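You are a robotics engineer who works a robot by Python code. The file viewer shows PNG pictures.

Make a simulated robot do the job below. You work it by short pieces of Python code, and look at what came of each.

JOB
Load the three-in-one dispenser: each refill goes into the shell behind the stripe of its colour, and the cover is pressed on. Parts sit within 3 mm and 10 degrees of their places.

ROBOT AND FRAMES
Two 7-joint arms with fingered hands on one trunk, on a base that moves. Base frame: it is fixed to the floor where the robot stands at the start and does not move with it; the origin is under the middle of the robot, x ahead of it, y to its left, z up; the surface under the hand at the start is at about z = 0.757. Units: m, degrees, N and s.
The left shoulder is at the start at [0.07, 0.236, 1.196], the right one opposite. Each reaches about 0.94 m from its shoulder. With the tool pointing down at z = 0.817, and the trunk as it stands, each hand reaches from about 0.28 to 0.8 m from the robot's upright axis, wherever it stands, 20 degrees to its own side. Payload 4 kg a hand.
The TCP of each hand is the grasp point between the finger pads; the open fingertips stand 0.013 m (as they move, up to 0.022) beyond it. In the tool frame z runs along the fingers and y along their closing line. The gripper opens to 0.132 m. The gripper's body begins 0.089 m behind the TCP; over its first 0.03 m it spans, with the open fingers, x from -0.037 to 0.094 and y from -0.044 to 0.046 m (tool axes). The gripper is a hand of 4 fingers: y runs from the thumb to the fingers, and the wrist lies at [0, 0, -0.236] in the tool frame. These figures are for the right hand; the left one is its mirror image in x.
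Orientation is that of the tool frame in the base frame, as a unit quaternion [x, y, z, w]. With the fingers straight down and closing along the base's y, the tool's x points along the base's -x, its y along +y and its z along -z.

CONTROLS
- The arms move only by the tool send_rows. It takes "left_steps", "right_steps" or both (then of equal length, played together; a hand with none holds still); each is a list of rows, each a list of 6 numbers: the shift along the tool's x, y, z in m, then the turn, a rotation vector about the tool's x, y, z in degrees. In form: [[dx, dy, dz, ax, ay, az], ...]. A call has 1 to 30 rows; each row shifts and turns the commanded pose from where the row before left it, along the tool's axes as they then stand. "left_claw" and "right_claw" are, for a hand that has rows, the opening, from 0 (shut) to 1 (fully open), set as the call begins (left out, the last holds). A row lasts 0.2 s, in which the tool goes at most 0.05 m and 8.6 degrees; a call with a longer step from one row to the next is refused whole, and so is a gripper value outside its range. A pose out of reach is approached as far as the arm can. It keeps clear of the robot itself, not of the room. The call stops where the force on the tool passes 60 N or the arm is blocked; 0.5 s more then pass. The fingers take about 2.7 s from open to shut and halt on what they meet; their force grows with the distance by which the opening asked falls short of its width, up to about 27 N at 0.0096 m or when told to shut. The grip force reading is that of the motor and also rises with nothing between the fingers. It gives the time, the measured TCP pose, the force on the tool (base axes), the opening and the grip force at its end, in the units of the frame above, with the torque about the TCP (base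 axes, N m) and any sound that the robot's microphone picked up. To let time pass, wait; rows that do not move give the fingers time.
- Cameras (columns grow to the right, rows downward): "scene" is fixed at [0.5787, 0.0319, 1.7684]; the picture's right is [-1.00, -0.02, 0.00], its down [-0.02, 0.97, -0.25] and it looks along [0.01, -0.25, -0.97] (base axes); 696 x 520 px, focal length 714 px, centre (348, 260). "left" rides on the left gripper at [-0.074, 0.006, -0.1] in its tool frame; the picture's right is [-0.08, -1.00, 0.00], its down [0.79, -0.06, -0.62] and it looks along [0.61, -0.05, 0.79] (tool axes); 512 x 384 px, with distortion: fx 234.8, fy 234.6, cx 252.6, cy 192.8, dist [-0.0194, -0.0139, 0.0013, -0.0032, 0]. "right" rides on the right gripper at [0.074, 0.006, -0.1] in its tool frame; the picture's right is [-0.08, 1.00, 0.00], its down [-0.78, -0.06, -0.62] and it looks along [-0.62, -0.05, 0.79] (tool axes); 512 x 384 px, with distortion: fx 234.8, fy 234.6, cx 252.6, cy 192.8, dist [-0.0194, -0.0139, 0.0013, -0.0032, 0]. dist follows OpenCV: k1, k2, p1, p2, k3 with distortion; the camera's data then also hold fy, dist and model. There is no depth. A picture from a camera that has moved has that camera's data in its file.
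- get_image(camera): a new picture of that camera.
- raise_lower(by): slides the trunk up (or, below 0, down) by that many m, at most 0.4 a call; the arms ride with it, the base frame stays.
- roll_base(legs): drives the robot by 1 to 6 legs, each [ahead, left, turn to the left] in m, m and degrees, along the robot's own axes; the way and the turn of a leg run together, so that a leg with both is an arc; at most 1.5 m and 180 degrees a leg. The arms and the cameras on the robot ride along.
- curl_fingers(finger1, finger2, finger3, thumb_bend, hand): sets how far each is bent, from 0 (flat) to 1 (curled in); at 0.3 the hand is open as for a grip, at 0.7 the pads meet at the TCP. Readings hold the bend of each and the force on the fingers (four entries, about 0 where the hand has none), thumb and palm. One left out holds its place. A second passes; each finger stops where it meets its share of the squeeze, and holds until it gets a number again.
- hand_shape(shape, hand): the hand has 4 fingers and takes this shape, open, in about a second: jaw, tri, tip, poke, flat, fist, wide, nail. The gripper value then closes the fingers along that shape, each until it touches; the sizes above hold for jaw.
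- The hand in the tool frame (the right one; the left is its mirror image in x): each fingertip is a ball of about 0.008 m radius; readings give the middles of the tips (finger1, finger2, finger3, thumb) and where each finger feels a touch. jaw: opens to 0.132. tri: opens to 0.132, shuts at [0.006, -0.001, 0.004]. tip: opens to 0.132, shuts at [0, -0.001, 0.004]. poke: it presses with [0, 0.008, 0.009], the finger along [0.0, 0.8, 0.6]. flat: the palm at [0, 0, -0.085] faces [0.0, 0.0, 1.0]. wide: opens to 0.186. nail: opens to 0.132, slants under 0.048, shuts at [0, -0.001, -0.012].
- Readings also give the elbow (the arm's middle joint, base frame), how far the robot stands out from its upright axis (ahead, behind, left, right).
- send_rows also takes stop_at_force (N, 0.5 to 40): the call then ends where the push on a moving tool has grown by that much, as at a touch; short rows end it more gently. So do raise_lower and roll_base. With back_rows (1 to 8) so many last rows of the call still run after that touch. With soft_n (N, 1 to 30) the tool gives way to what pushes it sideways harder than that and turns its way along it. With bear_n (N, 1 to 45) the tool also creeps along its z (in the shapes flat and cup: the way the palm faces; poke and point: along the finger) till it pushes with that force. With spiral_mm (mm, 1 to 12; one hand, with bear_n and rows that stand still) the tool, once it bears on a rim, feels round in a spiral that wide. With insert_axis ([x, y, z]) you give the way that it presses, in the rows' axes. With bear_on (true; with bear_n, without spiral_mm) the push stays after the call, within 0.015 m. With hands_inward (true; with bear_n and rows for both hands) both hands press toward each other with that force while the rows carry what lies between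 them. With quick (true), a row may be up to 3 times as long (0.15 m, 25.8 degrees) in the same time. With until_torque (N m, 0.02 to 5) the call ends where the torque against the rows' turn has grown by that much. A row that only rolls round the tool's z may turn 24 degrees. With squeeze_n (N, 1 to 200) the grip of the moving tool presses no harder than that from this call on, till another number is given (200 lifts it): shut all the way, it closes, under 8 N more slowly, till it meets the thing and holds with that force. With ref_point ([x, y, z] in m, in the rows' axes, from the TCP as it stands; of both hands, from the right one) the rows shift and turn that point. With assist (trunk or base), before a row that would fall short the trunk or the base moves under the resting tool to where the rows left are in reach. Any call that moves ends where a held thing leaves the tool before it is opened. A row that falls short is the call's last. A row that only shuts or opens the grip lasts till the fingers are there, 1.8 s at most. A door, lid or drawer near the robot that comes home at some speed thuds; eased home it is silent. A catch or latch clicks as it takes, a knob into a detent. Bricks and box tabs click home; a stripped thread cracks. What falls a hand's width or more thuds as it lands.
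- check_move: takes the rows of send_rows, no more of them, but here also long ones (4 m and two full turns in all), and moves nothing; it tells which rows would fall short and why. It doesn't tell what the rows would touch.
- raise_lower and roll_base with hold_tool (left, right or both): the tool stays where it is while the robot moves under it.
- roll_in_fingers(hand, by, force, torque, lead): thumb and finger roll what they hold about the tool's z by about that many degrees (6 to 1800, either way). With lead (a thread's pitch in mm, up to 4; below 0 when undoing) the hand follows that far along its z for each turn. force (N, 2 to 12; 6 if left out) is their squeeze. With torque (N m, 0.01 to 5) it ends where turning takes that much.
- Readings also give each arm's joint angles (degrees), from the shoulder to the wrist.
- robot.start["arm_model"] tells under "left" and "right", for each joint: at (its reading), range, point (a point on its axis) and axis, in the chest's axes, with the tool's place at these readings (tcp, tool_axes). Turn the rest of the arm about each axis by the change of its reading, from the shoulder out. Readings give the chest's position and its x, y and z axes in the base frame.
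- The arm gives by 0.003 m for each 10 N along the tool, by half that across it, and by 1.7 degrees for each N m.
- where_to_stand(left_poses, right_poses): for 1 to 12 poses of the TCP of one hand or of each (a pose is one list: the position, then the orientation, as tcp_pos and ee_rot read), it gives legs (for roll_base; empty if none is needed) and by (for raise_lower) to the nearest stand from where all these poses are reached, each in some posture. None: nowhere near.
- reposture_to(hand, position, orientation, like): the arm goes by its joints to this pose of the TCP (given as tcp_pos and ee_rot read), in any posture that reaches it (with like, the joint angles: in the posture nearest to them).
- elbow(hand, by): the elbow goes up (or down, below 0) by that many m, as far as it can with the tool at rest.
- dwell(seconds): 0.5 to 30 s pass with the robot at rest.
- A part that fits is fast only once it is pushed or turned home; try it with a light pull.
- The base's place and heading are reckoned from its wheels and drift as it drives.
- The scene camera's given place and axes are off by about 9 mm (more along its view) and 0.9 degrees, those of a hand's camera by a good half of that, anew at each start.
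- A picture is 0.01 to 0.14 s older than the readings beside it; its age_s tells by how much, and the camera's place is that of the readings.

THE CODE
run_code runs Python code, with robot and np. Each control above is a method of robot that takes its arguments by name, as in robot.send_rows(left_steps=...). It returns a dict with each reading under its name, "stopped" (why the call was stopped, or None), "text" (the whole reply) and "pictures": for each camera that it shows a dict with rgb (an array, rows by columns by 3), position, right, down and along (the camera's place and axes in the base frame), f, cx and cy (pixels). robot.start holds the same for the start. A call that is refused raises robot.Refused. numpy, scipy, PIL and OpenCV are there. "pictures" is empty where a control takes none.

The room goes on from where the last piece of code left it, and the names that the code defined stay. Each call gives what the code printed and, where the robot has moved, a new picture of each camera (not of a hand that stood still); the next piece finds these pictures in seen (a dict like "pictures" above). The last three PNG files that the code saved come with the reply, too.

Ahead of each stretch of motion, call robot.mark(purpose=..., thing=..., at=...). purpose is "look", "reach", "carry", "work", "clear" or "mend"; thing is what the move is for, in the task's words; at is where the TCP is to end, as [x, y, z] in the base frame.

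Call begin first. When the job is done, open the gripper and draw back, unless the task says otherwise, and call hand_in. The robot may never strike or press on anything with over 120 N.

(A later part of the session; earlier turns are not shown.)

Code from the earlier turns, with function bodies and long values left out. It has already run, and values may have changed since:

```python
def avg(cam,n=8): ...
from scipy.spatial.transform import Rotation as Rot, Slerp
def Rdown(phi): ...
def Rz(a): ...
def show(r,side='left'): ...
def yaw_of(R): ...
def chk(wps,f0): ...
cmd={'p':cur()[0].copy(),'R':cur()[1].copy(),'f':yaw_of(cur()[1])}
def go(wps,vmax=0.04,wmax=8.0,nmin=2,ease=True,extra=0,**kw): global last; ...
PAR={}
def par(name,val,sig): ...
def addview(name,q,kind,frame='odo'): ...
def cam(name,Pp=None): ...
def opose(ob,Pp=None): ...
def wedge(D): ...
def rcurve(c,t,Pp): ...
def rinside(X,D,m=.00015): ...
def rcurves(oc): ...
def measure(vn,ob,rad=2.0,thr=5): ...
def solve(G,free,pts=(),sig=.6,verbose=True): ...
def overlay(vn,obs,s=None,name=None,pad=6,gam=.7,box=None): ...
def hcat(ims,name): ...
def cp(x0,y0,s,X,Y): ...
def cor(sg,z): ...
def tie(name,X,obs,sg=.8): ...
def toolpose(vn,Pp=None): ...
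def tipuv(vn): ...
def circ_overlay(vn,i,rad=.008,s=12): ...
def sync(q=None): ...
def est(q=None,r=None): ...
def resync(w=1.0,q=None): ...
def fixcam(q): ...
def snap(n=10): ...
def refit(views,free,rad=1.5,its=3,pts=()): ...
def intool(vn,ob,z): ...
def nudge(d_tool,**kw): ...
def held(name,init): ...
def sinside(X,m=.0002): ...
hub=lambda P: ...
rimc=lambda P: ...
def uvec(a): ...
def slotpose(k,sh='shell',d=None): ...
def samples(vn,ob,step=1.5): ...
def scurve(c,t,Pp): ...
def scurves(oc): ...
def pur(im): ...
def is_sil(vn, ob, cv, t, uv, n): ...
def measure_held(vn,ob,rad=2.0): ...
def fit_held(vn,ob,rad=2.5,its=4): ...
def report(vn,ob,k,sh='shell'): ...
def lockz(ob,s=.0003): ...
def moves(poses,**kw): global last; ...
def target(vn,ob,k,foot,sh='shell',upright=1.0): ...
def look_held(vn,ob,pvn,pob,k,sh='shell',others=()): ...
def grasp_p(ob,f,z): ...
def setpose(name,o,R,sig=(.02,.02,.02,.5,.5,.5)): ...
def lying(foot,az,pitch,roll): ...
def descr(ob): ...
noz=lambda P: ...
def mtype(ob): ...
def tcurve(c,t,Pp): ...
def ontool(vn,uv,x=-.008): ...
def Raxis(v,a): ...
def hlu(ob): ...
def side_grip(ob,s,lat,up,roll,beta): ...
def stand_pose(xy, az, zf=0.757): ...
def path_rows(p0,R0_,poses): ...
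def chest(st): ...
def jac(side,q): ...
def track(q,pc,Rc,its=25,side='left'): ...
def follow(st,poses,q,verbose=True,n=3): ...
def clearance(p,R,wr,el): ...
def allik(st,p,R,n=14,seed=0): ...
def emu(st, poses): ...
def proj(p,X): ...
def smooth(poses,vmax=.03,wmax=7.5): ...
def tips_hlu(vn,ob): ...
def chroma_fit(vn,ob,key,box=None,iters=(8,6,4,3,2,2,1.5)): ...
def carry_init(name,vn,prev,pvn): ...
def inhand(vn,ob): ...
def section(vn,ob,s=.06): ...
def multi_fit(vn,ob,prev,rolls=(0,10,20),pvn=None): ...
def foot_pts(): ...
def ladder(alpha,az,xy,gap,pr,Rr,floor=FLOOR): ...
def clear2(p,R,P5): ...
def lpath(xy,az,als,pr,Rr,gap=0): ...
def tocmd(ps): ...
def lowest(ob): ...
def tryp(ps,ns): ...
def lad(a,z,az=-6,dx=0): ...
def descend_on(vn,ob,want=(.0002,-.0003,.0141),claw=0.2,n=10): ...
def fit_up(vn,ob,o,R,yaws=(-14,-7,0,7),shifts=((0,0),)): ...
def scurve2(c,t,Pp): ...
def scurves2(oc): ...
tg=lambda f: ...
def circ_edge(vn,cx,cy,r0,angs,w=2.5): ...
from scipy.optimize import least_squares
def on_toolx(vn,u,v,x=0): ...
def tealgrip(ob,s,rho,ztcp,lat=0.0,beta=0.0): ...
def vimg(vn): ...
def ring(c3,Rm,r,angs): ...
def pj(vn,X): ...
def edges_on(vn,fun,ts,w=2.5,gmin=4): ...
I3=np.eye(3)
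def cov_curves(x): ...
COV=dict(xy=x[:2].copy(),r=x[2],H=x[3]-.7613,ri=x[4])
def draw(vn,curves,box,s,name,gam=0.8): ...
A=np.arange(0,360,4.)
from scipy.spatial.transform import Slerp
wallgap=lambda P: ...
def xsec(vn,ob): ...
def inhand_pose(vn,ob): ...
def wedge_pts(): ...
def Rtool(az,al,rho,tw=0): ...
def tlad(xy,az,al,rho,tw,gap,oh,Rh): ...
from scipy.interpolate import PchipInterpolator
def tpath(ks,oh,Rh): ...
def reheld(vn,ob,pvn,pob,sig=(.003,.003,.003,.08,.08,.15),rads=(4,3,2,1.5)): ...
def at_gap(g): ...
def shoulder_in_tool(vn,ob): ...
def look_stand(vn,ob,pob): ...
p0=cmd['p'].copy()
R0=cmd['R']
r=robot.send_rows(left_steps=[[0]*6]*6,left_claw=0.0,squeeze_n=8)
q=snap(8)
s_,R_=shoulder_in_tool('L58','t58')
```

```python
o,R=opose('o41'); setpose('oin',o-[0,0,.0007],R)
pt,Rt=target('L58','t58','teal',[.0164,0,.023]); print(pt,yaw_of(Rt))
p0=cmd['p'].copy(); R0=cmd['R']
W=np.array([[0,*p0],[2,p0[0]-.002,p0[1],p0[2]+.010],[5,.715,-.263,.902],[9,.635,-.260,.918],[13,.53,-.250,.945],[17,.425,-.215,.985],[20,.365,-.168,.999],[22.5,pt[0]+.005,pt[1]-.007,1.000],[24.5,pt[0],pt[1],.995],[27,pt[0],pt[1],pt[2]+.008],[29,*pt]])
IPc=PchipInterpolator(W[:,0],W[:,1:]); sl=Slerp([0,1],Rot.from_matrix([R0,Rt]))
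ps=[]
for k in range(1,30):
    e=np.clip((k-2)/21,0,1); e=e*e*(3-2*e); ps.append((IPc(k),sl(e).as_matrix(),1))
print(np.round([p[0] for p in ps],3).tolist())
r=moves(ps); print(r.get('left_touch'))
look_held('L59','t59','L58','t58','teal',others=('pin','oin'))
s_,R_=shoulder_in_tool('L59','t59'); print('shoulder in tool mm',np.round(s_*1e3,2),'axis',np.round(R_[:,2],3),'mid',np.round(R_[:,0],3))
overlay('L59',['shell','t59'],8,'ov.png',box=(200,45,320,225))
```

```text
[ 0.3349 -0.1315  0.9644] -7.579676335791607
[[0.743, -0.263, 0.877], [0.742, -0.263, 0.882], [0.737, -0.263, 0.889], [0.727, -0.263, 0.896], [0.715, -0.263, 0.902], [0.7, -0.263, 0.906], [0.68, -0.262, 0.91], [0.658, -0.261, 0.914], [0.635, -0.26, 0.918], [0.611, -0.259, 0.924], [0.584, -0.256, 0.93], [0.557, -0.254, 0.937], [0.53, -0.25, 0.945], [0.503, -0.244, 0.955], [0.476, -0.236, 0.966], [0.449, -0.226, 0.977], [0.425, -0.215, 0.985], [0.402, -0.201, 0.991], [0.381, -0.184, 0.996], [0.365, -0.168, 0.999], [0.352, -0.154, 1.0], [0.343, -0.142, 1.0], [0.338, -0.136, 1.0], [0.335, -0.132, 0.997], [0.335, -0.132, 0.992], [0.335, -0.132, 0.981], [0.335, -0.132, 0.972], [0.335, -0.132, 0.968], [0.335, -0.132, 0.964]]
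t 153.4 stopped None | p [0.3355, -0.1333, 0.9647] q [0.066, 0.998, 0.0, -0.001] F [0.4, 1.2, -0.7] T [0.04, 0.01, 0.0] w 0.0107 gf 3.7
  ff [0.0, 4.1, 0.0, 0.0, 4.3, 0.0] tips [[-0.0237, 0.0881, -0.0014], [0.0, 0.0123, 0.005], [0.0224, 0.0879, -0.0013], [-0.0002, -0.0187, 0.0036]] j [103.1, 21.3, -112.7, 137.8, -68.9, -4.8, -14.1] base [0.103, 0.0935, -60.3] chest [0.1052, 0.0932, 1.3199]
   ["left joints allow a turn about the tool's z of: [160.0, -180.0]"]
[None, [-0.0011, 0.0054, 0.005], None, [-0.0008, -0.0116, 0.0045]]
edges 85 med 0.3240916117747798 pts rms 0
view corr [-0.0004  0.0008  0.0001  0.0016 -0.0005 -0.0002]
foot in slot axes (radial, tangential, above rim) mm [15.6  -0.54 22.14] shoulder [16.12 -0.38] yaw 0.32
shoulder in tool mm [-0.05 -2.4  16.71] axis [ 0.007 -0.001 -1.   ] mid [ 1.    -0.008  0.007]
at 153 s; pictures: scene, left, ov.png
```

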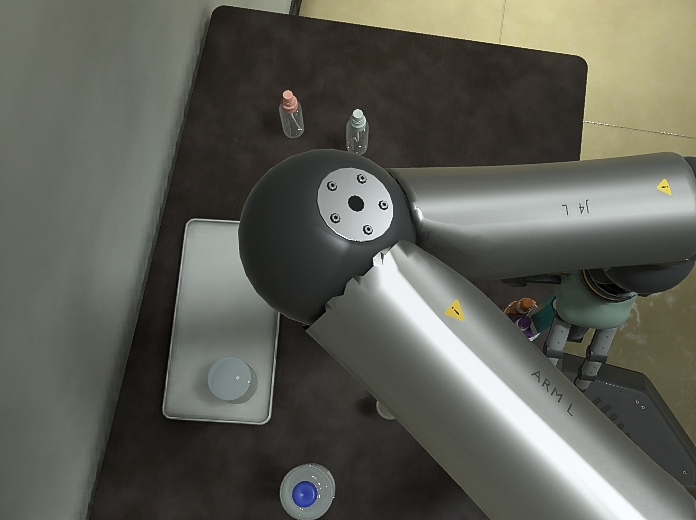

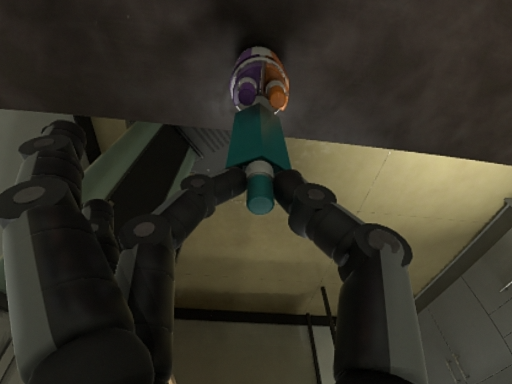

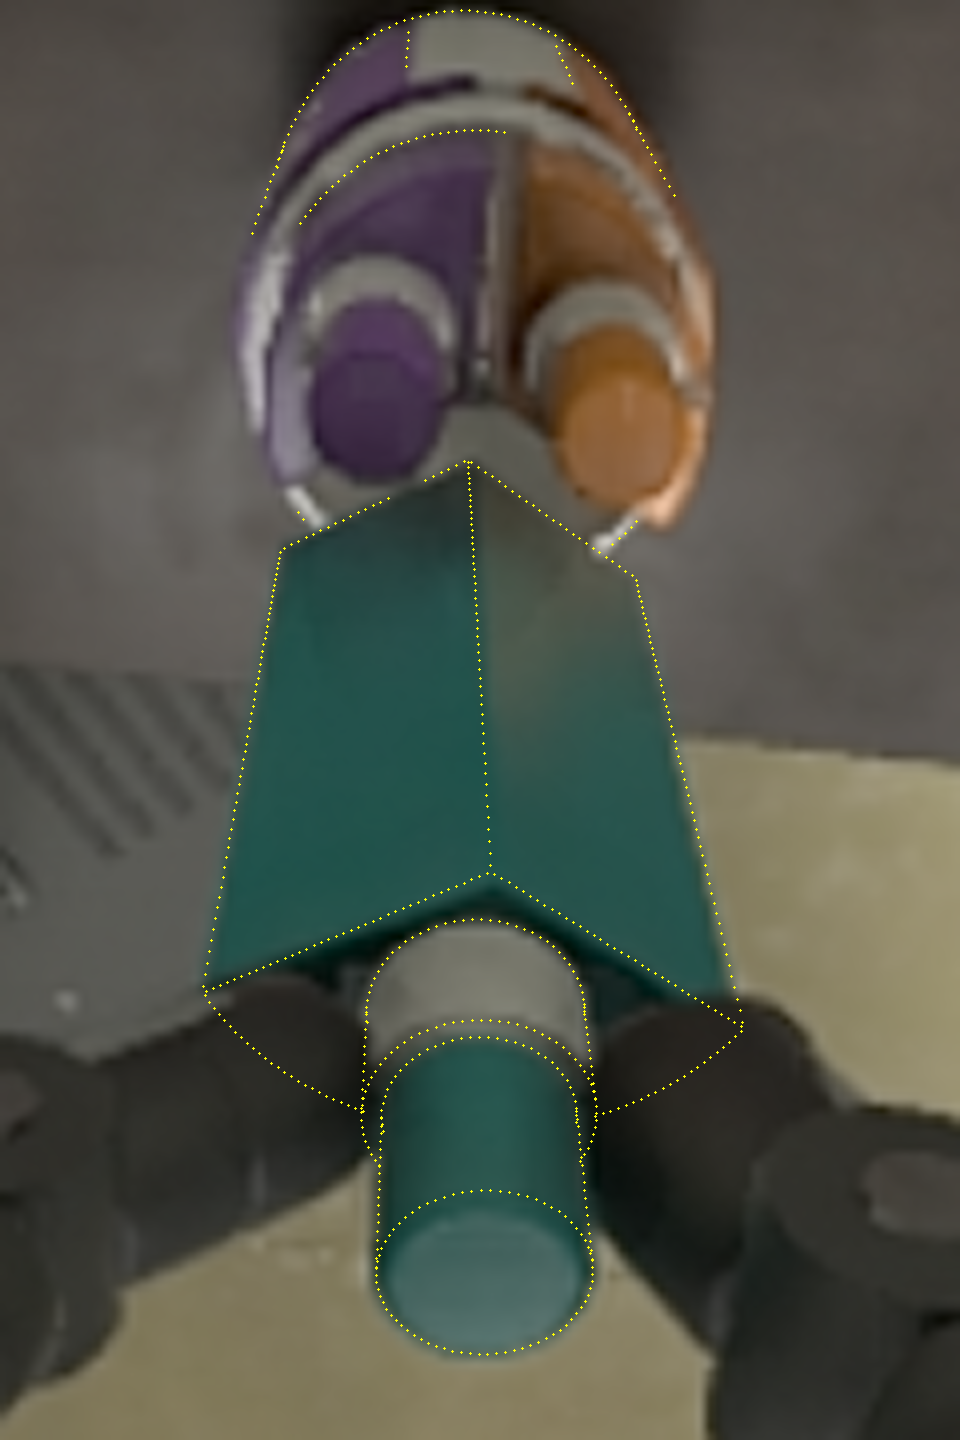

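```python
pa,Ra=target('L59','t59','teal',[.0150,0,.013]); pb,Rb=target('L59','t59','teal',[.0138,0,.003])
r=moves([(pa,Ra,2),(pb,Rb,3)],stop_at_force=1.5); print(r.get('left_touch'))
look_held('L60','t60','L59','t59','teal',others=('pin','oin'))
overlay('L60',['shell','t60'],10,'ov.png',box=(210,45,310,185))
```

```text
t 154.8 stopped None | p [0.3366, -0.1342, 0.9466] q [0.071, 0.997, 0.001, -0.006] F [-0.3, 0.2, 0.3] T [-0.01, -0.01, -0.02] w 0.0107 gf 3.5
  ff [0.0, 4.0, 0.0, 0.1, 4.2, 0.1] tips [[-0.0237, 0.0881, -0.0014], [0.0, 0.0123, 0.005], [0.0224, 0.0879, -0.0013], [-0.0002, -0.0187, 0.0036]] j [101.1, 21.3, -115.3, 136.1, -67.1, -7.6, -17.0] base [0.103, 0.0935, -60.3] chest [0.1052, 0.0917, 1.3204]
   ["left joints allow a turn about the tool's z of: [150.0, -190.0]"]
[None, [-0.001, 0.0063, 0.0059], None, [-0.0011, -0.0108, 0.0047]]
edges 91 med 0.39002329626479193 pts rms 0
view corr [-0.0004  0.0006  0.0001  0.0014 -0.0007 -0.    ]
foot in slot axes (radial, tangential, above rim) mm [14.64  0.23  4.34] shoulder [14.34  0.42] yaw -0.23
at 155 s; pictures: scene, left, ov.png
```

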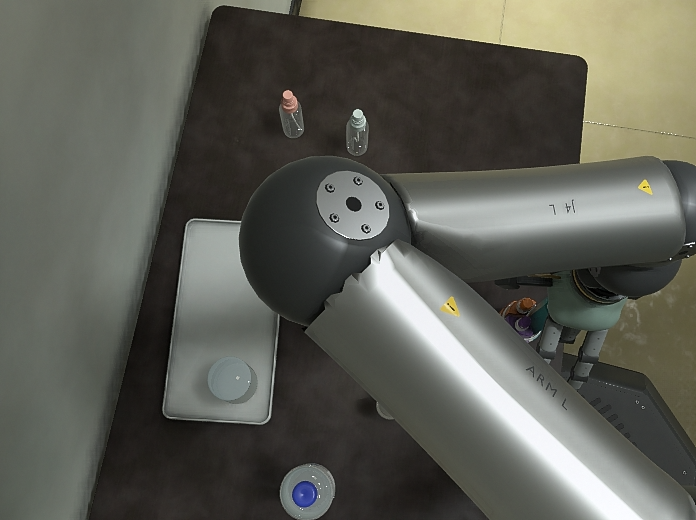

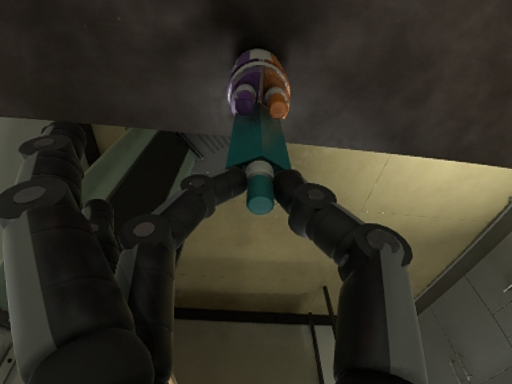

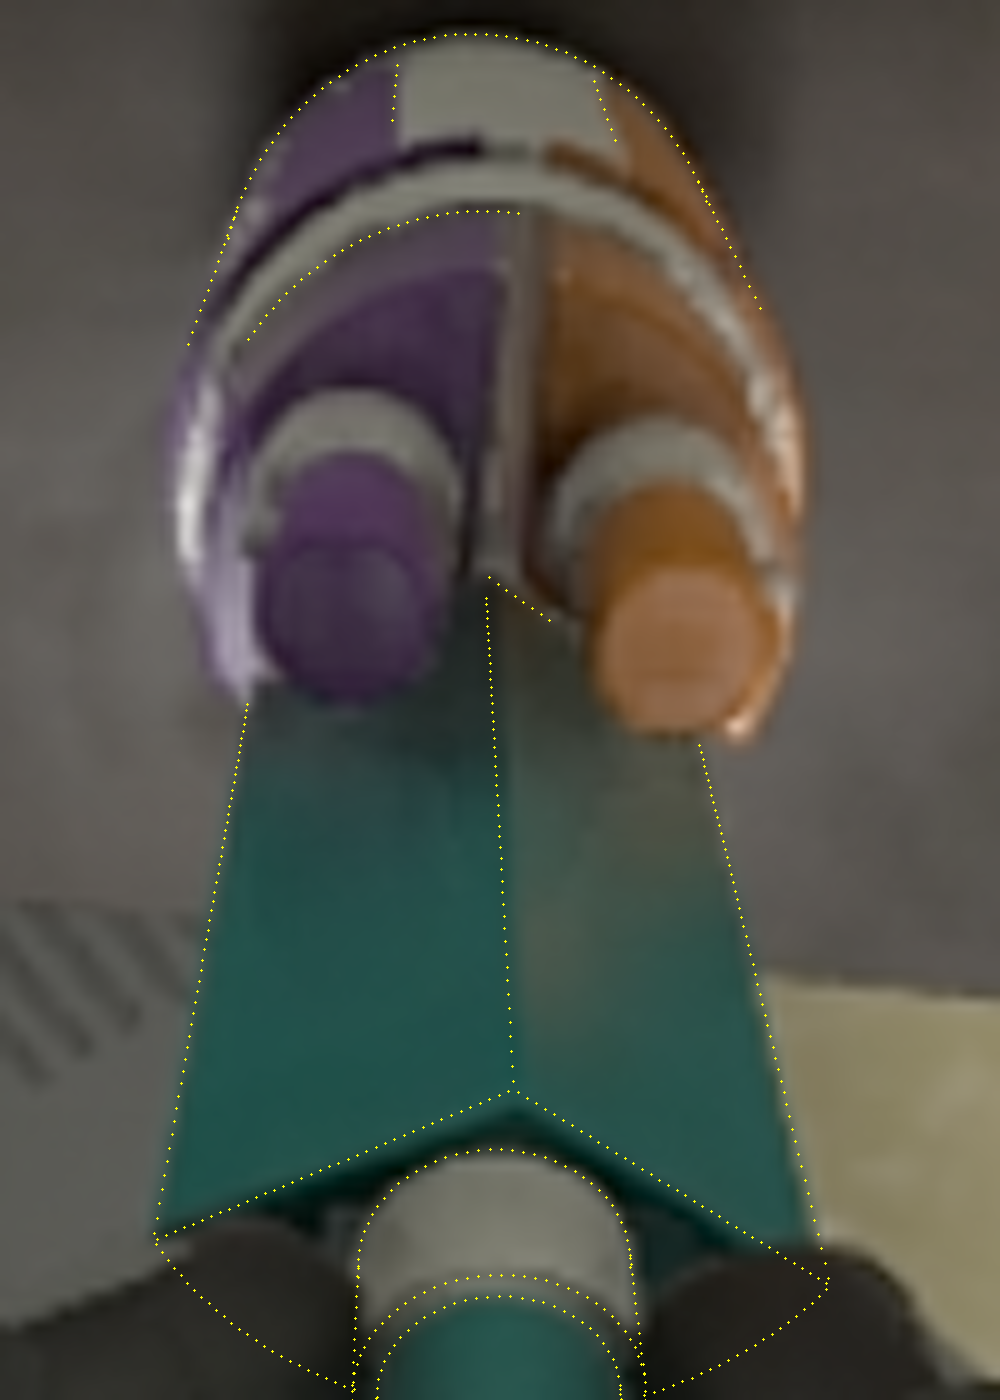

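```python
tg=lambda f:target('L60','t60','teal',f,upright=0)
ps=[(*tg([.0127,0,.003]),2),(*tg([.0127,0,-.0015]),2),(*tg([.0138,0,-.004]),1),(*tg([.0140,0,-.009]),2),(*tg([.0139,0,-.022]),3)]
r=moves(ps,stop_at_force=1.5); print(r.get('left_touch'))
look_held('L61','t61','L60','t60','teal',others=('pin','oin'))
overlay('L61',['shell','t61'],8,'ov.png',box=(200,45,320,225))
```

```text
t 157.1 stopped None | p [0.3388, -0.1321, 0.9198] q [0.071, 0.997, 0.001, -0.006] F [0.1, 0.0, -0.2] T [-0.02, -0.02, 0.02] w 0.011 gf 3.4
  ff [0.0, 4.0, 0.0, 0.0, 4.3, 0.0] tips [[-0.0237, 0.0881, -0.0014], [0.0, 0.0123, 0.005], [0.0224, 0.0879, -0.0013], [-0.0002, -0.0187, 0.0036]] j [97.3, 20.8, -117.9, 133.6, -66.1, -11.8, -19.3] base [0.103, 0.0935, -60.3] chest [0.1052, 0.0918, 1.3204]
   ["left joints allow a turn about the tool's z of: [150.0, -190.0]"]
[None, [-0.001, 0.0055, 0.0043], None, [-0.001, -0.0107, 0.0047]]
edges 97 med 0.2544708879898806 pts rms 0
view corr [-0.0001  0.0003  0.      0.0003 -0.      0.0001]
foot in slot axes (radial, tangential, above rim) mm [ 13.71  -0.91 -23.27] shoulder [13.35 -0.73] yaw -0.22
at 157 s; pictures: scene, left, ov.png
```

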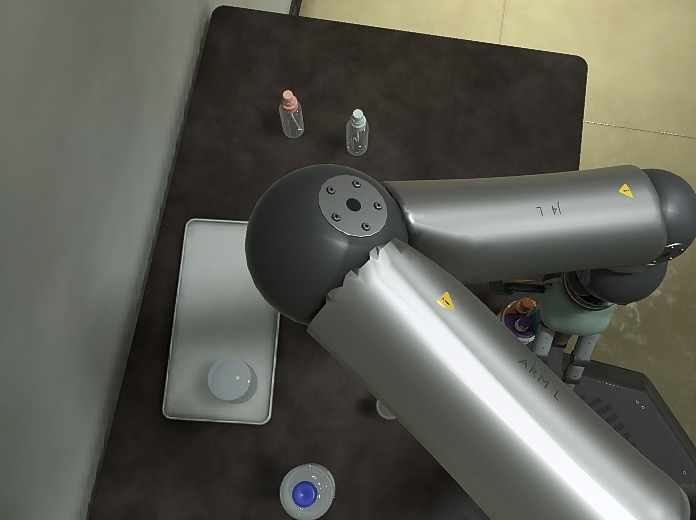

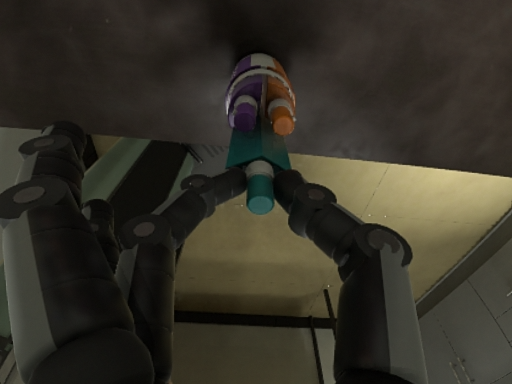

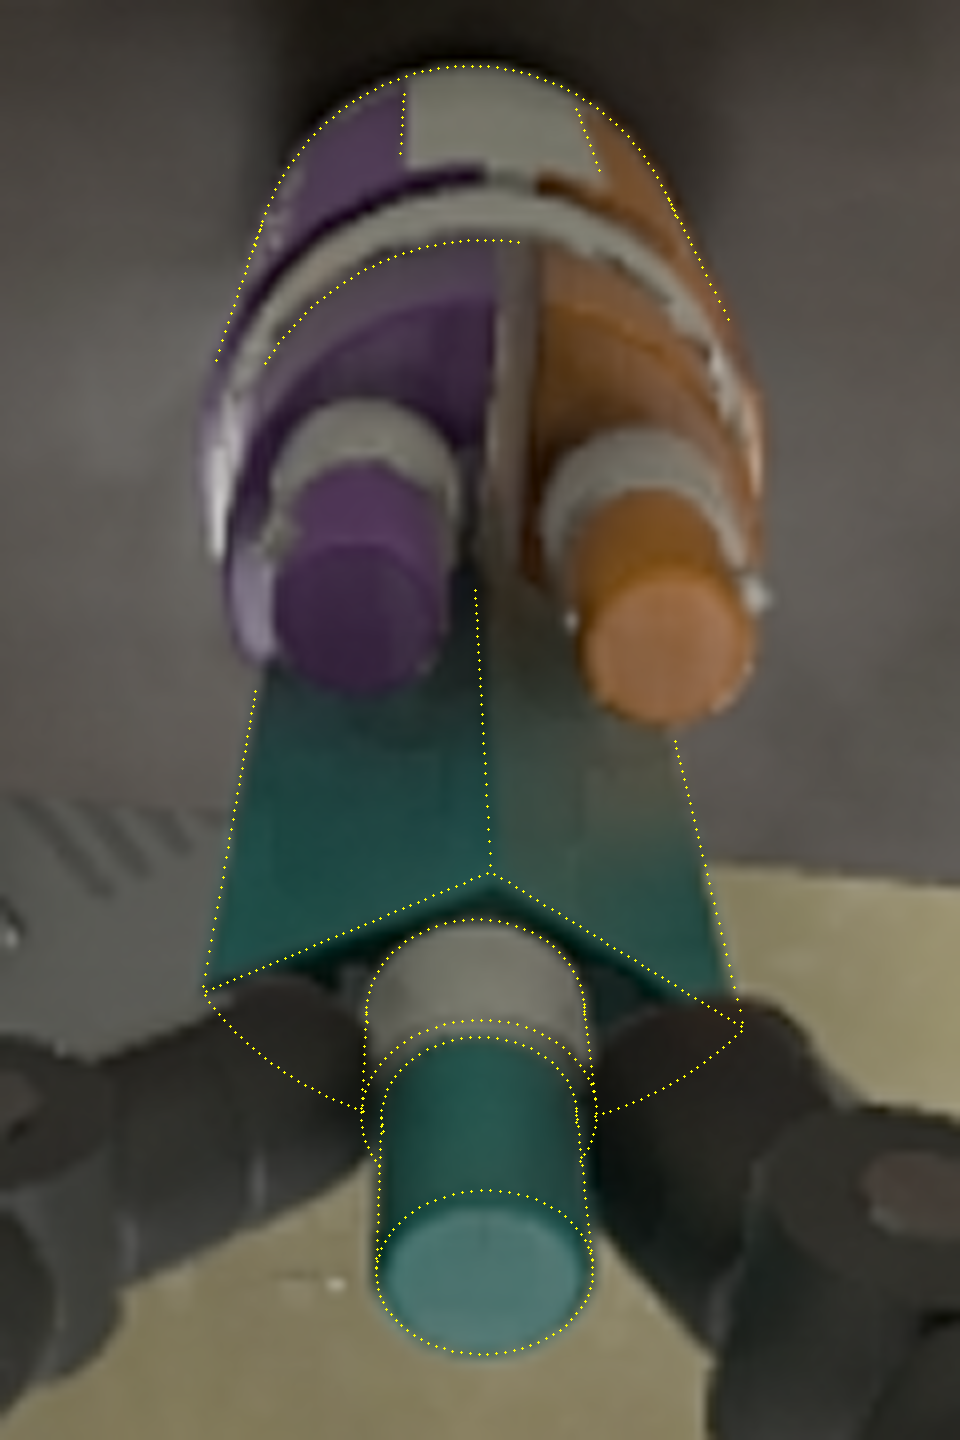

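```python
tg=lambda f:target('L61','t61','teal',f,upright=0)
ps=[(*tg([.0142,-.0002,-.066]),9),(*tg([.0142,-.0002,-.079]),6)]
r=moves(ps,stop_at_force=2.0); print(r.get('left_touch'))
look_held('L62','t62','L61','t61','teal',others=('pin','oin'))
overlay('L62',['shell','t62'],7,'ov.png',box=(190,65,330,250))
```

```text
t 160.8 stopped stopped in row 15 (left hand): the force on the tool changed by as much as was asked; the commanded pose now lies on the row's line, as far along as the tool got | p [0.3362, -0.1343, 0.8665] q [0.067, 0.998, -0.001, -0.005] F [0.0, 0.4, -0.4] T [0.01, 0.0, 0.01] w 0.011 gf 5.1
  ff [0.0, 4.7, 0.0, 0.0, 4.4, 0.0] tips [[-0.0228, 0.0854, -0.0002], [-0.0003, 0.0106, 0.0051], [0.0226, 0.085, 0.0002], [-0.0002, -0.0187, 0.0036]] j [90.4, 19.8, -121.8, 127.7, -63.2, -18.6, -24.3] base [0.103, 0.0935, -60.3] chest [0.1052, 0.0918, 1.3204]
   ["left joints allow a turn about the tool's z of: [150.0, -200.0]", "stopped in row 15 (left hand): the force on the tool changed by as much as was asked; the commanded pose now lies on the row's line, as far along as the tool got"]
[None, [-0.0009, 0.0047, 0.005], None, [-0.0012, -0.0095, 0.0035]]
edges 138 med 0.37670529985697954 pts rms 0
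view corr [ 0.0004  0.0002  0.001   0.0005 -0.0034  0.0002]
foot in slot axes (radial, tangential, above rim) mm [ 13.86   0.66 -75.24] shoulder [13.82  0.57] yaw 0.21
at 161 s; pictures: scene, left, ov.png
```

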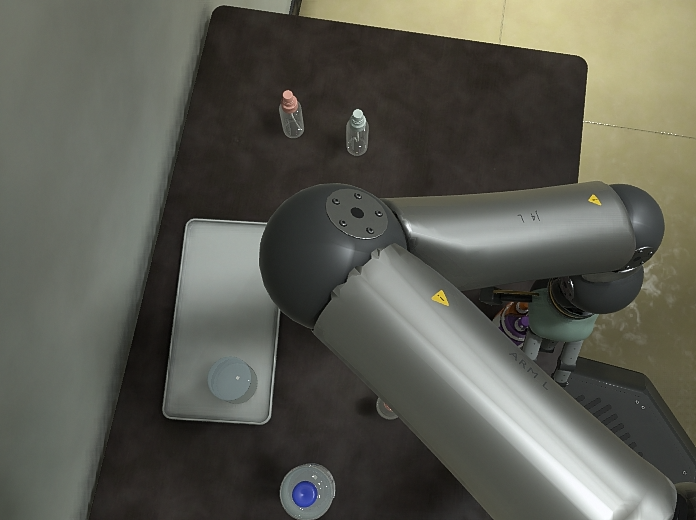

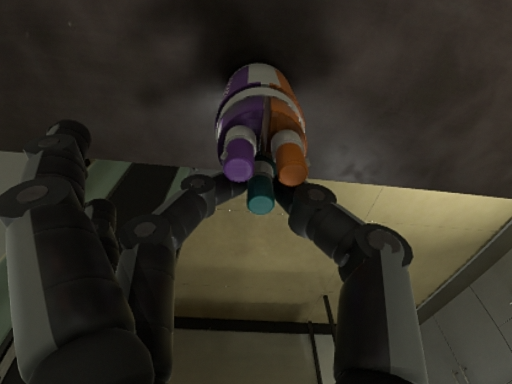

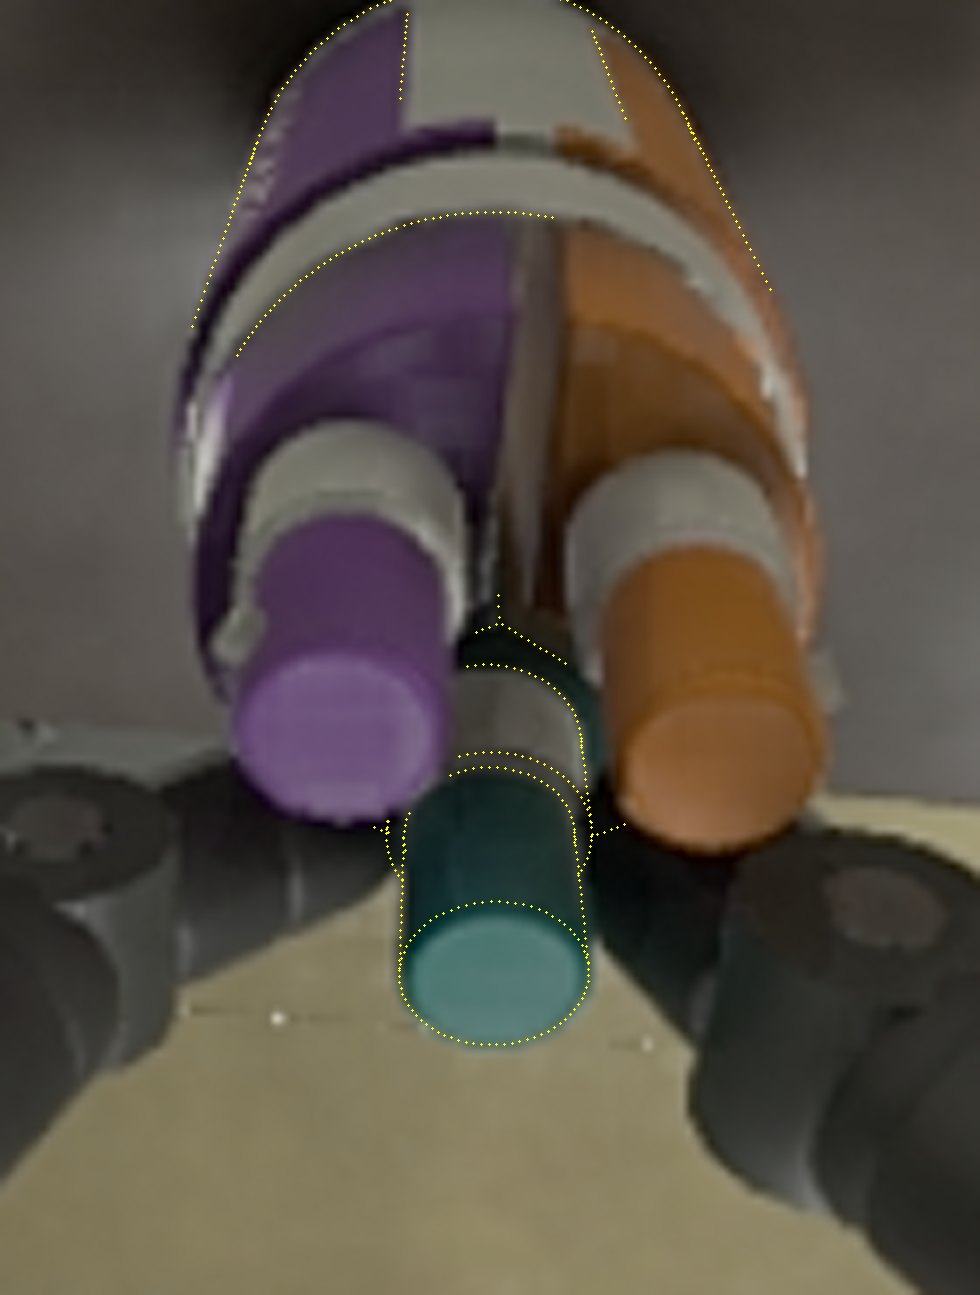

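```python
o,R=opose('t62'); setpose('tin',o,R)
p0=cmd['p'].copy(); R0=cmd['R']
robot.mark(purpose='clear',thing='teal refill',at=[0.336,-0.134,0.912])
r=moves([(p0,R0,3),(p0+[0,0,.010],R0,1),(p0+[0,0,.028],R0,1),(p0+[0,0,.045],R0,1)],left_claw=0.3)
q=snap(8); addview('L63',q,'left')
print(COV)
robot.mark(purpose='reach',thing='cover',at=[float(COV['xy'][0]),float(COV['xy'][1]),0.815])
p1=cmd['p'].copy(); pe=np.array([COV['xy'][0],COV['xy'][1],0.872])
W=np.array([[0,*p1],[2,p1[0]+.025,p1[1]+.001,.922],[5,.455,-.128,.934],[8,.565,-.118,.936],[11,.665,-.098,.922],[13.5,.722,-.074,.895],[16,*pe]])
IPc=PchipInterpolator(W[:,0],W[:,1:]); sl=Slerp([0,1],Rot.from_matrix([R0,Rdown(-10)]))
ps=[(IPc(k),sl(k/16).as_matrix(),1) for k in range(1,17)]
r=moves(ps)
r=robot.hand_shape(shape='jaw',hand='left'); last=r; show(r)
q=snap(8); addview('L64',q,'left'); qs=avg('scene',10); addview('S5',qs,'scene','w')
overlay('S5',['shell'],10,'ov.png',box=(480,285,560,360))
```

```text
t 163.7 stopped None | p [0.3378, -0.1335, 0.9113] q [0.068, 0.998, -0.001, -0.004] F [0.3, 0.6, 0.1] T [0.02, 0.06, -0.05] w 0.0376 gf 0.0
  ff [0.0, 0.1, 0.0, 0.0, 0.0, 0.0] tips [[-0.0231, 0.1033, -0.0123], [0.0, 0.0284, 0.0061], [0.023, 0.1001, -0.0104], [-0.0001, -0.029, 0.0049]] j [95.5, 21.0, -117.9, 132.8, -66.4, -13.5, -19.9] base [0.103, 0.0935, -60.3] chest [0.1053, 0.0919, 1.3204]
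   ["left joints allow a turn about the tool's z of: [150.0, -190.0]"]
{'xy': array([ 0.739 , -0.0634]), 'r': np.float64(0.028350931855351747), 'H': np.float64(0.06555674857154126), 'ri': np.float64(0.02766846373776853)}
t 167.6 stopped None | p [0.7408, -0.0624, 0.8717] q [0.087, 0.996, -0.002, 0.001] F [0.1, 0.0, 0.2] T [-0.02, -0.03, -0.01] w 0.0376 gf 0.1
  ff [0.1, 0.0, 0.0, 0.1, 0.0, 0.0] tips [[-0.0231, 0.1033, -0.0123], [0.0, 0.0284, 0.0061], [0.023, 0.1001, -0.0104], [-0.0001, -0.029, 0.0049]] j [95.7, 70.3, -122.6, 96.3, -62.5, -1.1, -104.7] base [0.103, 0.0935, -60.3] chest [0.1065, 0.0927, 1.3182]
   ["left joints allow a turn about the tool's z of: [70.0, -280.0]"]
t 168.5 stopped None | p [0.7408, -0.0623, 0.8717] q [0.087, 0.996, -0.002, 0.002] F [-0.4, -0.6, 0.1] T [0.0, -0.02, -0.03] w 0.1315 gf 0.3
  ff [0.1, 0.0, 0.0, 0.0, 0.0, 0.0] tips [[-0.0235, 0.0755, 0.0052], [0.0006, 0.071, 0.0061], [0.0231, 0.0744, 0.0072], [0.0003, -0.0719, 0.0051]] j [95.8, 70.3, -122.6, 96.3, -62.5, -1.1, -104.6] base [0.103, 0.0935, -60.3] chest [0.1066, 0.0928, 1.3182]
at 168 s; pictures: scene, left, ov.png
```

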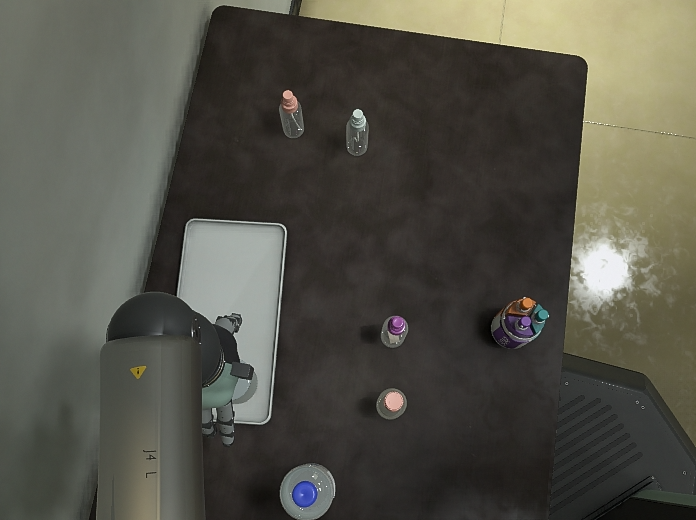

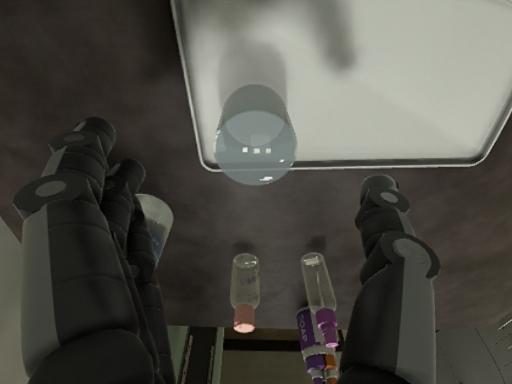

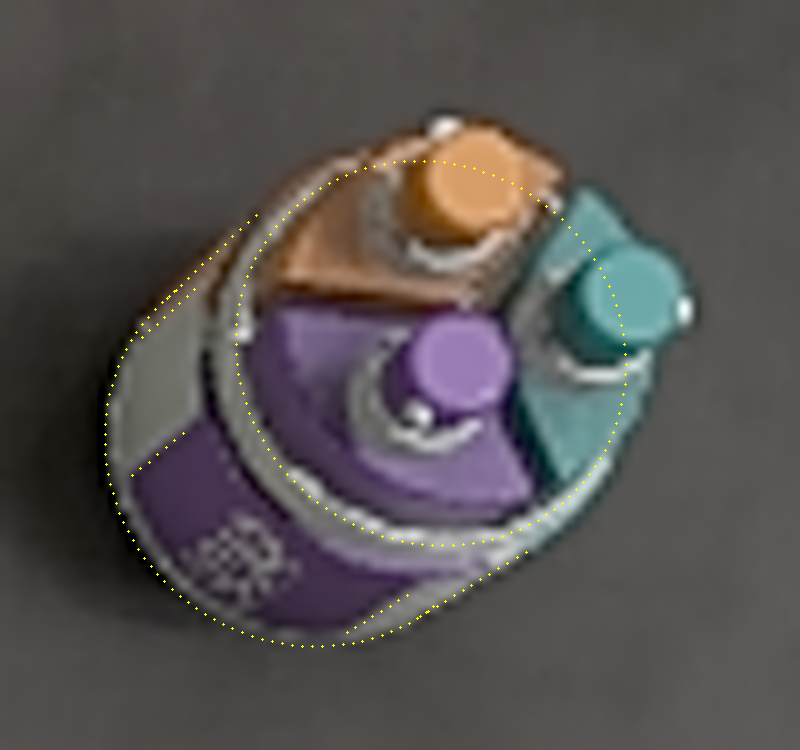

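```python
def fit_cover(vn,x0,free=(0,1),zf=.7613,ws=(5,3,2,1.5),use=('top','bin','bout'),phi=None,verbose=True):
    # x = cx,cy,r,H,ri,zbottom
    x=np.array(x0,float); tp,tR=toolpose(vn); ph=np.degrees(np.arctan2(-tR[1,0],-tR[0,0]))
    def curves(x):
        cx,cy,r,H,ri,zb=x; C={}
        if 'top' in use: C['top']=(lambda a:ring(np.array([cx,cy,zb+H]),I3,r,a),np.arange(0,360,5.))
        if 'bin' in use: C['bin']=(lambda a:ring(np.array([cx,cy,zb]),I3,ri,a),ph+180+np.arange(-55,56,5.))
        if 'bout' in use: C['bout']=(lambda a:ring(np.array([cx,cy,zb]),I3,r,a),ph+np.arange(-70,71,5.))
        return C
    for w in ws:
        E={k:edges_on(vn,f,ts,w) for k,(f,ts) in curves(x).items()}
        def res(z):
            y=x.copy(); y[list(free)]=z; C=curves(y); o=[]
            for k,e in E.items():
                if not e: continue
                uv=pj(vn,C[k][0](np.array([a[0] for a in e]))); o+=list(np.sum((uv-np.array([a[1] for a in e]))*np.array([a[2] for a in e]),1))
            return np.array(o)
        s=least_squares(res,x[list(free)],loss='soft_l1',f_scale=.3,x_scale=.001); x[list(free)]=s.x
    if verbose: print(np.round(x,4),'med',np.median(np.abs(s.fun)).round(2),{k:len(e) for k,e in E.items()})
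    return x
refit({'L64':['tray']},['v_L64'],rad=3,its=3); print(PAR['v_L64'])
x=fit_cover('L64',[*COV['xy'],.0286,.0656,.0272,.7613])
x=fit_cover('L64',x,free=(0,1,2,3,4),ws=(2,1.5))
xc64=x.copy()
draw('L64',[ring(np.array([*x[:2],x[5]+x[3]]),I3,x[2],A),ring(np.array([*x[:2],x[5]]),I3,x[2],A),ring(np.array([*x[:2],x[5]]),I3,x[4],A)],(205,75,310,195),9,'c.png')
print(toolpose('L64')[0],cmd['p'])
```

```text
edges 314 med 0.09910343573694123 pts rms 0
[-0.0002  0.0002 -0.0006  0.0013  0.0004 -0.0014]
[ 0.7381 -0.0628  0.0286  0.0656  0.0272  0.7613] med 0.42 {'top': 59, 'bin': 23, 'bout': 29}
[ 0.7389 -0.0629  0.0279  0.0666  0.0281  0.7613] med 0.2 {'top': 58, 'bin': 22, 'bout': 29}
[ 0.7397 -0.0624  0.8704] [ 0.739  -0.0634  0.872 ]
at 168 s; pictures: c.png
```

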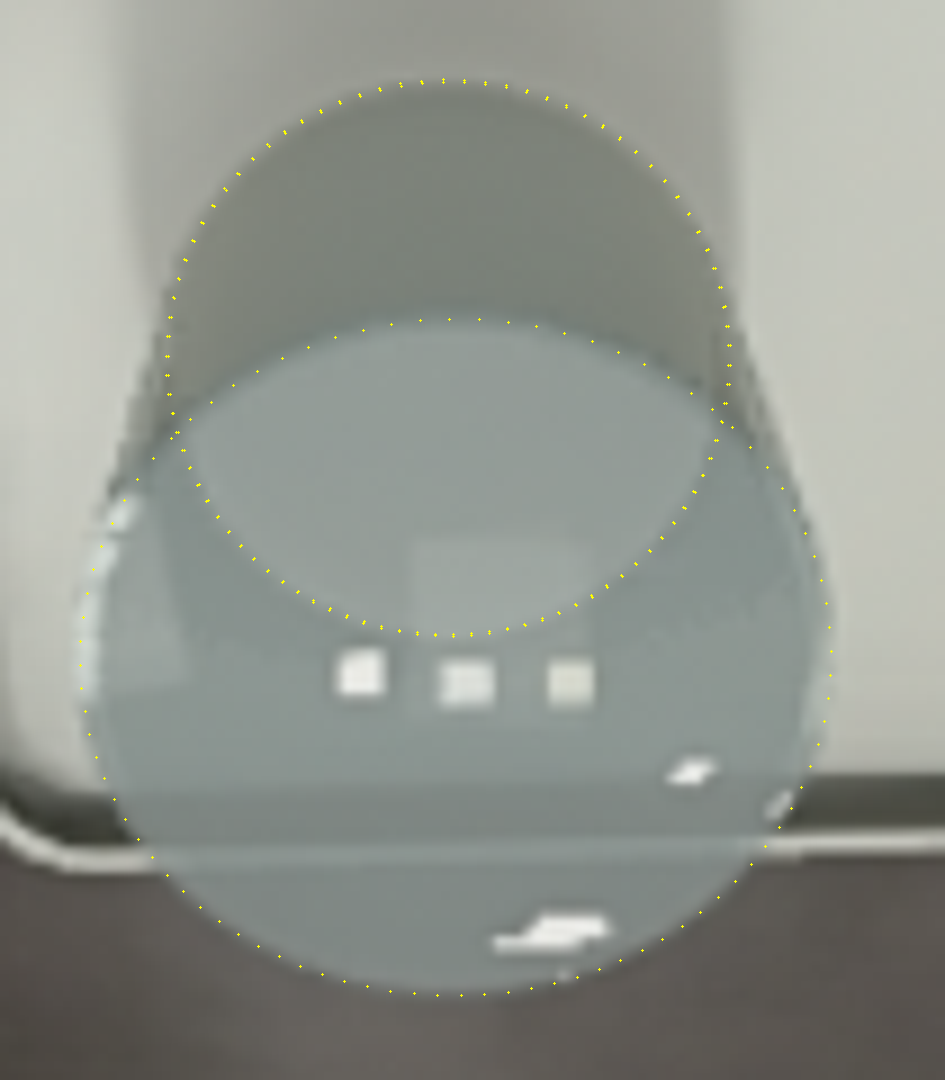

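```python
tp,tR=toolpose('L64')
cc=np.array([0.7386,-0.0629,0.8135]); goal=cc-tR@np.array([0,-0.0012,0]); goal[2]=0.8135
dp=goal-tp; p0=cmd['p'].copy(); R0=cmd['R']
ps=[(p0+dp*np.array([min(1,e*2),min(1,e*2),e]),R0,1) for e in (0.08,0.25,0.47,0.69,0.87,0.97,1.0)]
r=moves(ps,left_claw=0.54)
q=snap(4); addview('L65',q,'left')
x=fit_cover('L65',[.7386,-.0629,.0282,.0662,.0275,.7613],ws=(3,2,1.5))
tp,tR=toolpose('L65'); e=tR.T@(np.array([x[0],x[1],tp[2]])-tp); print('centre in tool',np.round(e*1e3,1))
if np.hypot(e[0],e[1]+.0012)<.003:
    r=robot.send_rows(left_steps=[[0]*6]*7,left_claw=0.0,squeeze_n=14); last=r; show(r); print(r.get('left_touch'))
    q=snap(8); addview('L66',q,'left')
    x=fit_cover('L66',x,ws=(3,2,1.5))
    tp,tR=toolpose('L66'); e=tR.T@(np.array([x[0],x[1],tp[2]])-tp); print('centre in tool',np.round(e*1e3,1))
    draw('L66',[ring(np.array([*x[:2],x[5]+x[3]]),I3,x[2],A),ring(np.array([*x[:2],x[5]]),I3,x[2],A)],(180,85,340,255),6,'c.png')
```

```text
t 170.9 stopped None | p [0.7385, -0.0622, 0.8146] q [0.087, 0.996, -0.002, 0.002] F [0.0, -0.4, 0.4] T [0.0, -0.01, -0.03] w 0.0716 gf 0.0
  ff [0.0, 0.0, 0.0, 0.0, 0.0, 0.1] tips [[-0.0233, 0.043, 0.0046], [0.0005, 0.0419, 0.0051], [0.0233, 0.0424, 0.0054], [-0.0002, -0.0461, 0.0049]] j [87.8, 66.7, -123.4, 91.4, -54.2, -1.9, -105.4] base [0.103, 0.0935, -60.3] chest [0.1066, 0.0927, 1.3182]
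   ["left joints allow a turn about the tool's z of: [70.0, -280.0]"]
[ 0.7385 -0.0642  0.0282  0.0662  0.0275  0.7613] med 0.39 {'top': 67, 'bin': 23, 'bout': 28}
centre in tool [-0.6 -1.6  0. ]
t 173.5 stopped None | p [0.7397, -0.0618, 0.8154] q [0.087, 0.996, -0.001, 0.001] F [0.2, 0.3, 0.5] T [-0.03, 0.02, 0.01] w 0.0466 gf 14.2
  ff [5.5, 3.7, 4.9, 0.1, 13.9, 0.0] tips [[-0.0237, 0.0253, 0.0047], [0.0, 0.0341, 0.0051], [0.0233, 0.0231, 0.0053], [-0.0007, -0.0361, 0.0028]] j [87.7, 66.6, -123.4, 91.3, -54.2, -1.9, -105.4] base [0.103, 0.0935, -60.3] chest [0.1066, 0.0927, 1.3182]
   ["left joints allow a turn about the tool's z of: [70.0, -280.0]"]
[[-0.0195, 0.0208, 0.0049], [-0.0003, 0.0277, 0.0047], [0.0185, 0.0201, 0.0047], [-0.0012, -0.0298, 0.0027]]
[ 0.7386 -0.0638  0.0282  0.0662  0.0275  0.7613] med 0.39 {'top': 65, 'bin': 23, 'bout': 26}
centre in tool [-0.1 -1.3  0. ]
at 174 s; pictures: scene, left, c.png
```

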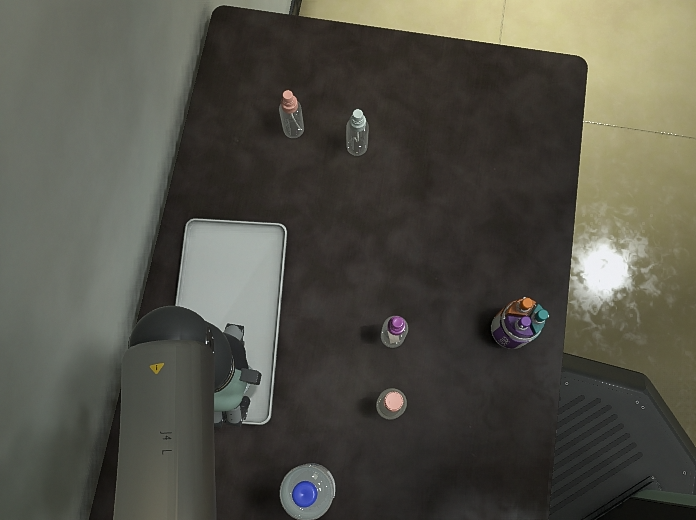

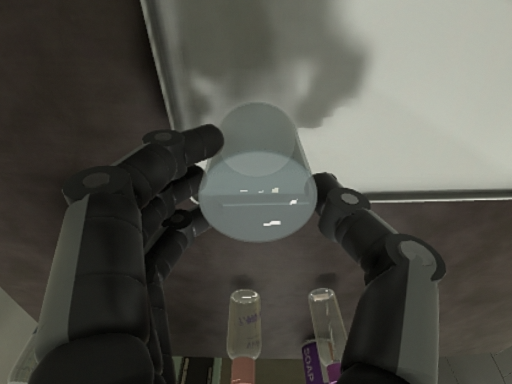

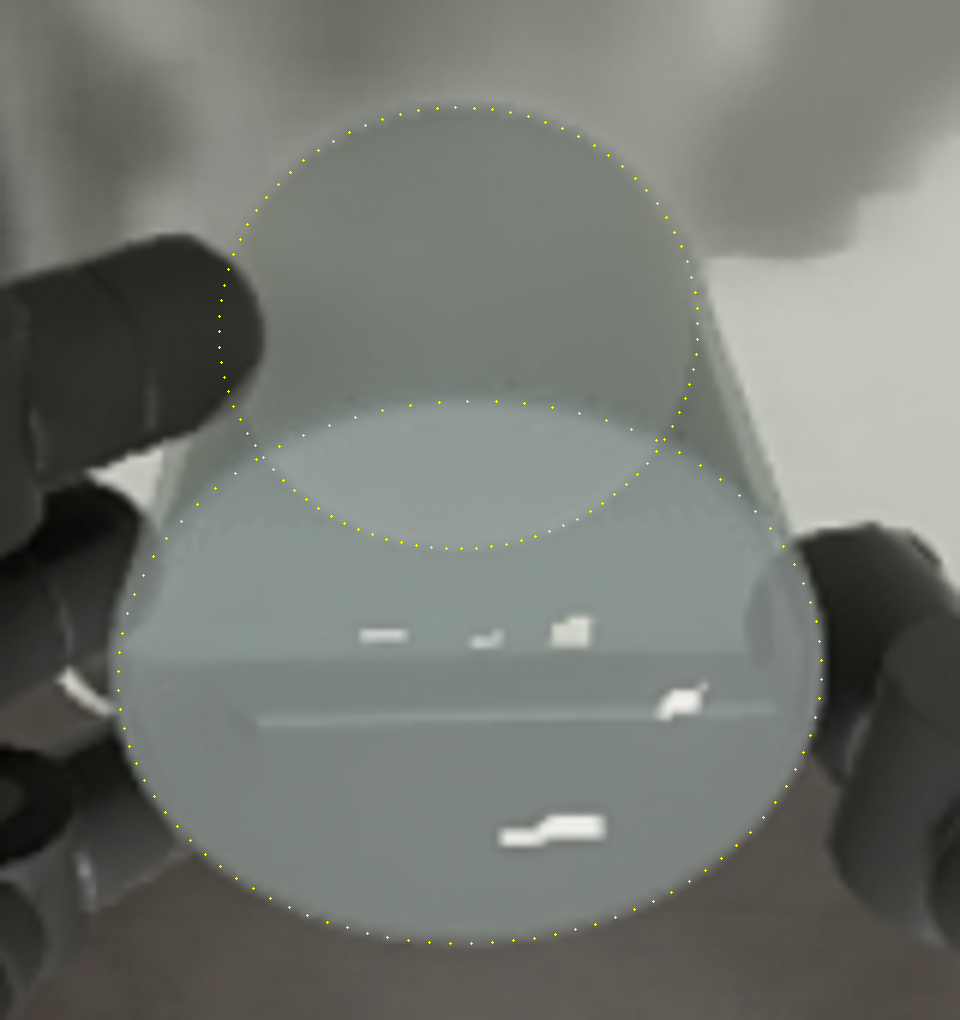

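```python
x66=fit_cover('L66',x,free=(0,1,2,3,4),ws=(2,1.5))
tp,tR=toolpose('L66')
cb_h=tR.T@(np.array([x[0],x[1],0.7608])-tp); ca_h=tR.T@np.array([0,0,1.]); print(cb_h,ca_h)
def cov_target(vn,cb,ca,bottom,upright=1.0):
    tp,tR=toolpose(vn); a=tR@ca; v=np.cross(a,[0,0,1]); dR=Rot.from_rotvec(v*upright).as_matrix()
    Rn=dR@tR; pn=np.asarray(bottom)-Rn@cb
    return pn+(cmd['p']-tp), Rn@(tR.T@cmd['R'])
sx,sy=PAR['shell'][:2]
robot.mark(purpose='carry',thing='cover',at=[float(sx),float(sy),0.877])
pt,Rt=cov_target('L66',cb_h,ca_h,[sx,sy,0.888]); print(pt,yaw_of(Rt))
p0=cmd['p'].copy(); R0=cmd['R']
W=np.array([[0,*p0],[1,p0[0],p0[1],p0[2]+.006],[3,p0[0]-.008,p0[1]-.008,.858],[6,.685,-.095,.922],[9,.595,-.118,.952],[12,.49,-.130,.960],[15,.40,-.136,.958],[17.5,pt[0]+.008,pt[1],.951],[20,*pt]])
IPc=PchipInterpolator(W[:,0],W[:,1:]); sl=Slerp([0,1],Rot.from_matrix([R0,Rt]))
ps=[(IPc(k),sl(k/20).as_matrix(),1) for k in range(1,21)]
r=moves(ps); print(r.get('left_touch'))
q=snap(10); addview('L67',q,'left')
def cov_world(vn,cb,ca):
    tp,tR=toolpose(vn); a=tR@ca; u=np.cross([0,1,0],a); u/=np.linalg.norm(u); return tp+tR@cb, np.c_[u,np.cross(a,u),a]
b,Rc=cov_world('L67',cb_h,ca_h)
sc=np.array([sx,sy,.757])
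draw('L67',[ring(b+Rc[:,2]*.0662,Rc,.0284,A),ring(b,Rc,.0284,A),ring(sc,I3,.0285,A),ring(sc+[0,0,.066],I3,.0285,A)],(180,35,340,255),6,'c.png')
```

```text
[ 0.7386 -0.0638  0.0284  0.0661  0.028   0.7613] med 0.25 {'top': 66, 'bin': 23, 'bout': 26}
[ 0.     -0.001   0.0544] [-0.0013 -0.0038 -1.    ]
[ 0.3497 -0.1365  0.9423] -9.999999999999991
t 178.5 stopped None | p [0.3516, -0.1357, 0.9405] q [0.086, 0.996, 0.0, -0.001] F [-0.2, 0.2, 0.6] T [-0.01, -0.01, -0.01] w 0.0465 gf 14.0
  ff [5.3, 3.6, 4.4, 0.0, 13.1, 0.1] tips [[-0.0237, 0.0253, 0.0047], [0.0, 0.0341, 0.0051], [0.0233, 0.0231, 0.0053], [-0.0007, -0.0361, 0.0028]] j [98.8, 24.2, -114.3, 135.2, -69.5, -8.9, -22.0] base [0.103, 0.0935, -60.3] chest [0.105, 0.0925, 1.3202]
   ["left joints allow a turn about the tool's z of: [150.0, -190.0]"]
[[-0.0192, 0.0202, 0.0046], [0.0005, 0.0275, 0.0049], [0.019, 0.0203, 0.0048], [-0.0014, -0.0295, 0.0033]]
at 179 s; pictures: scene, left, c.png
```

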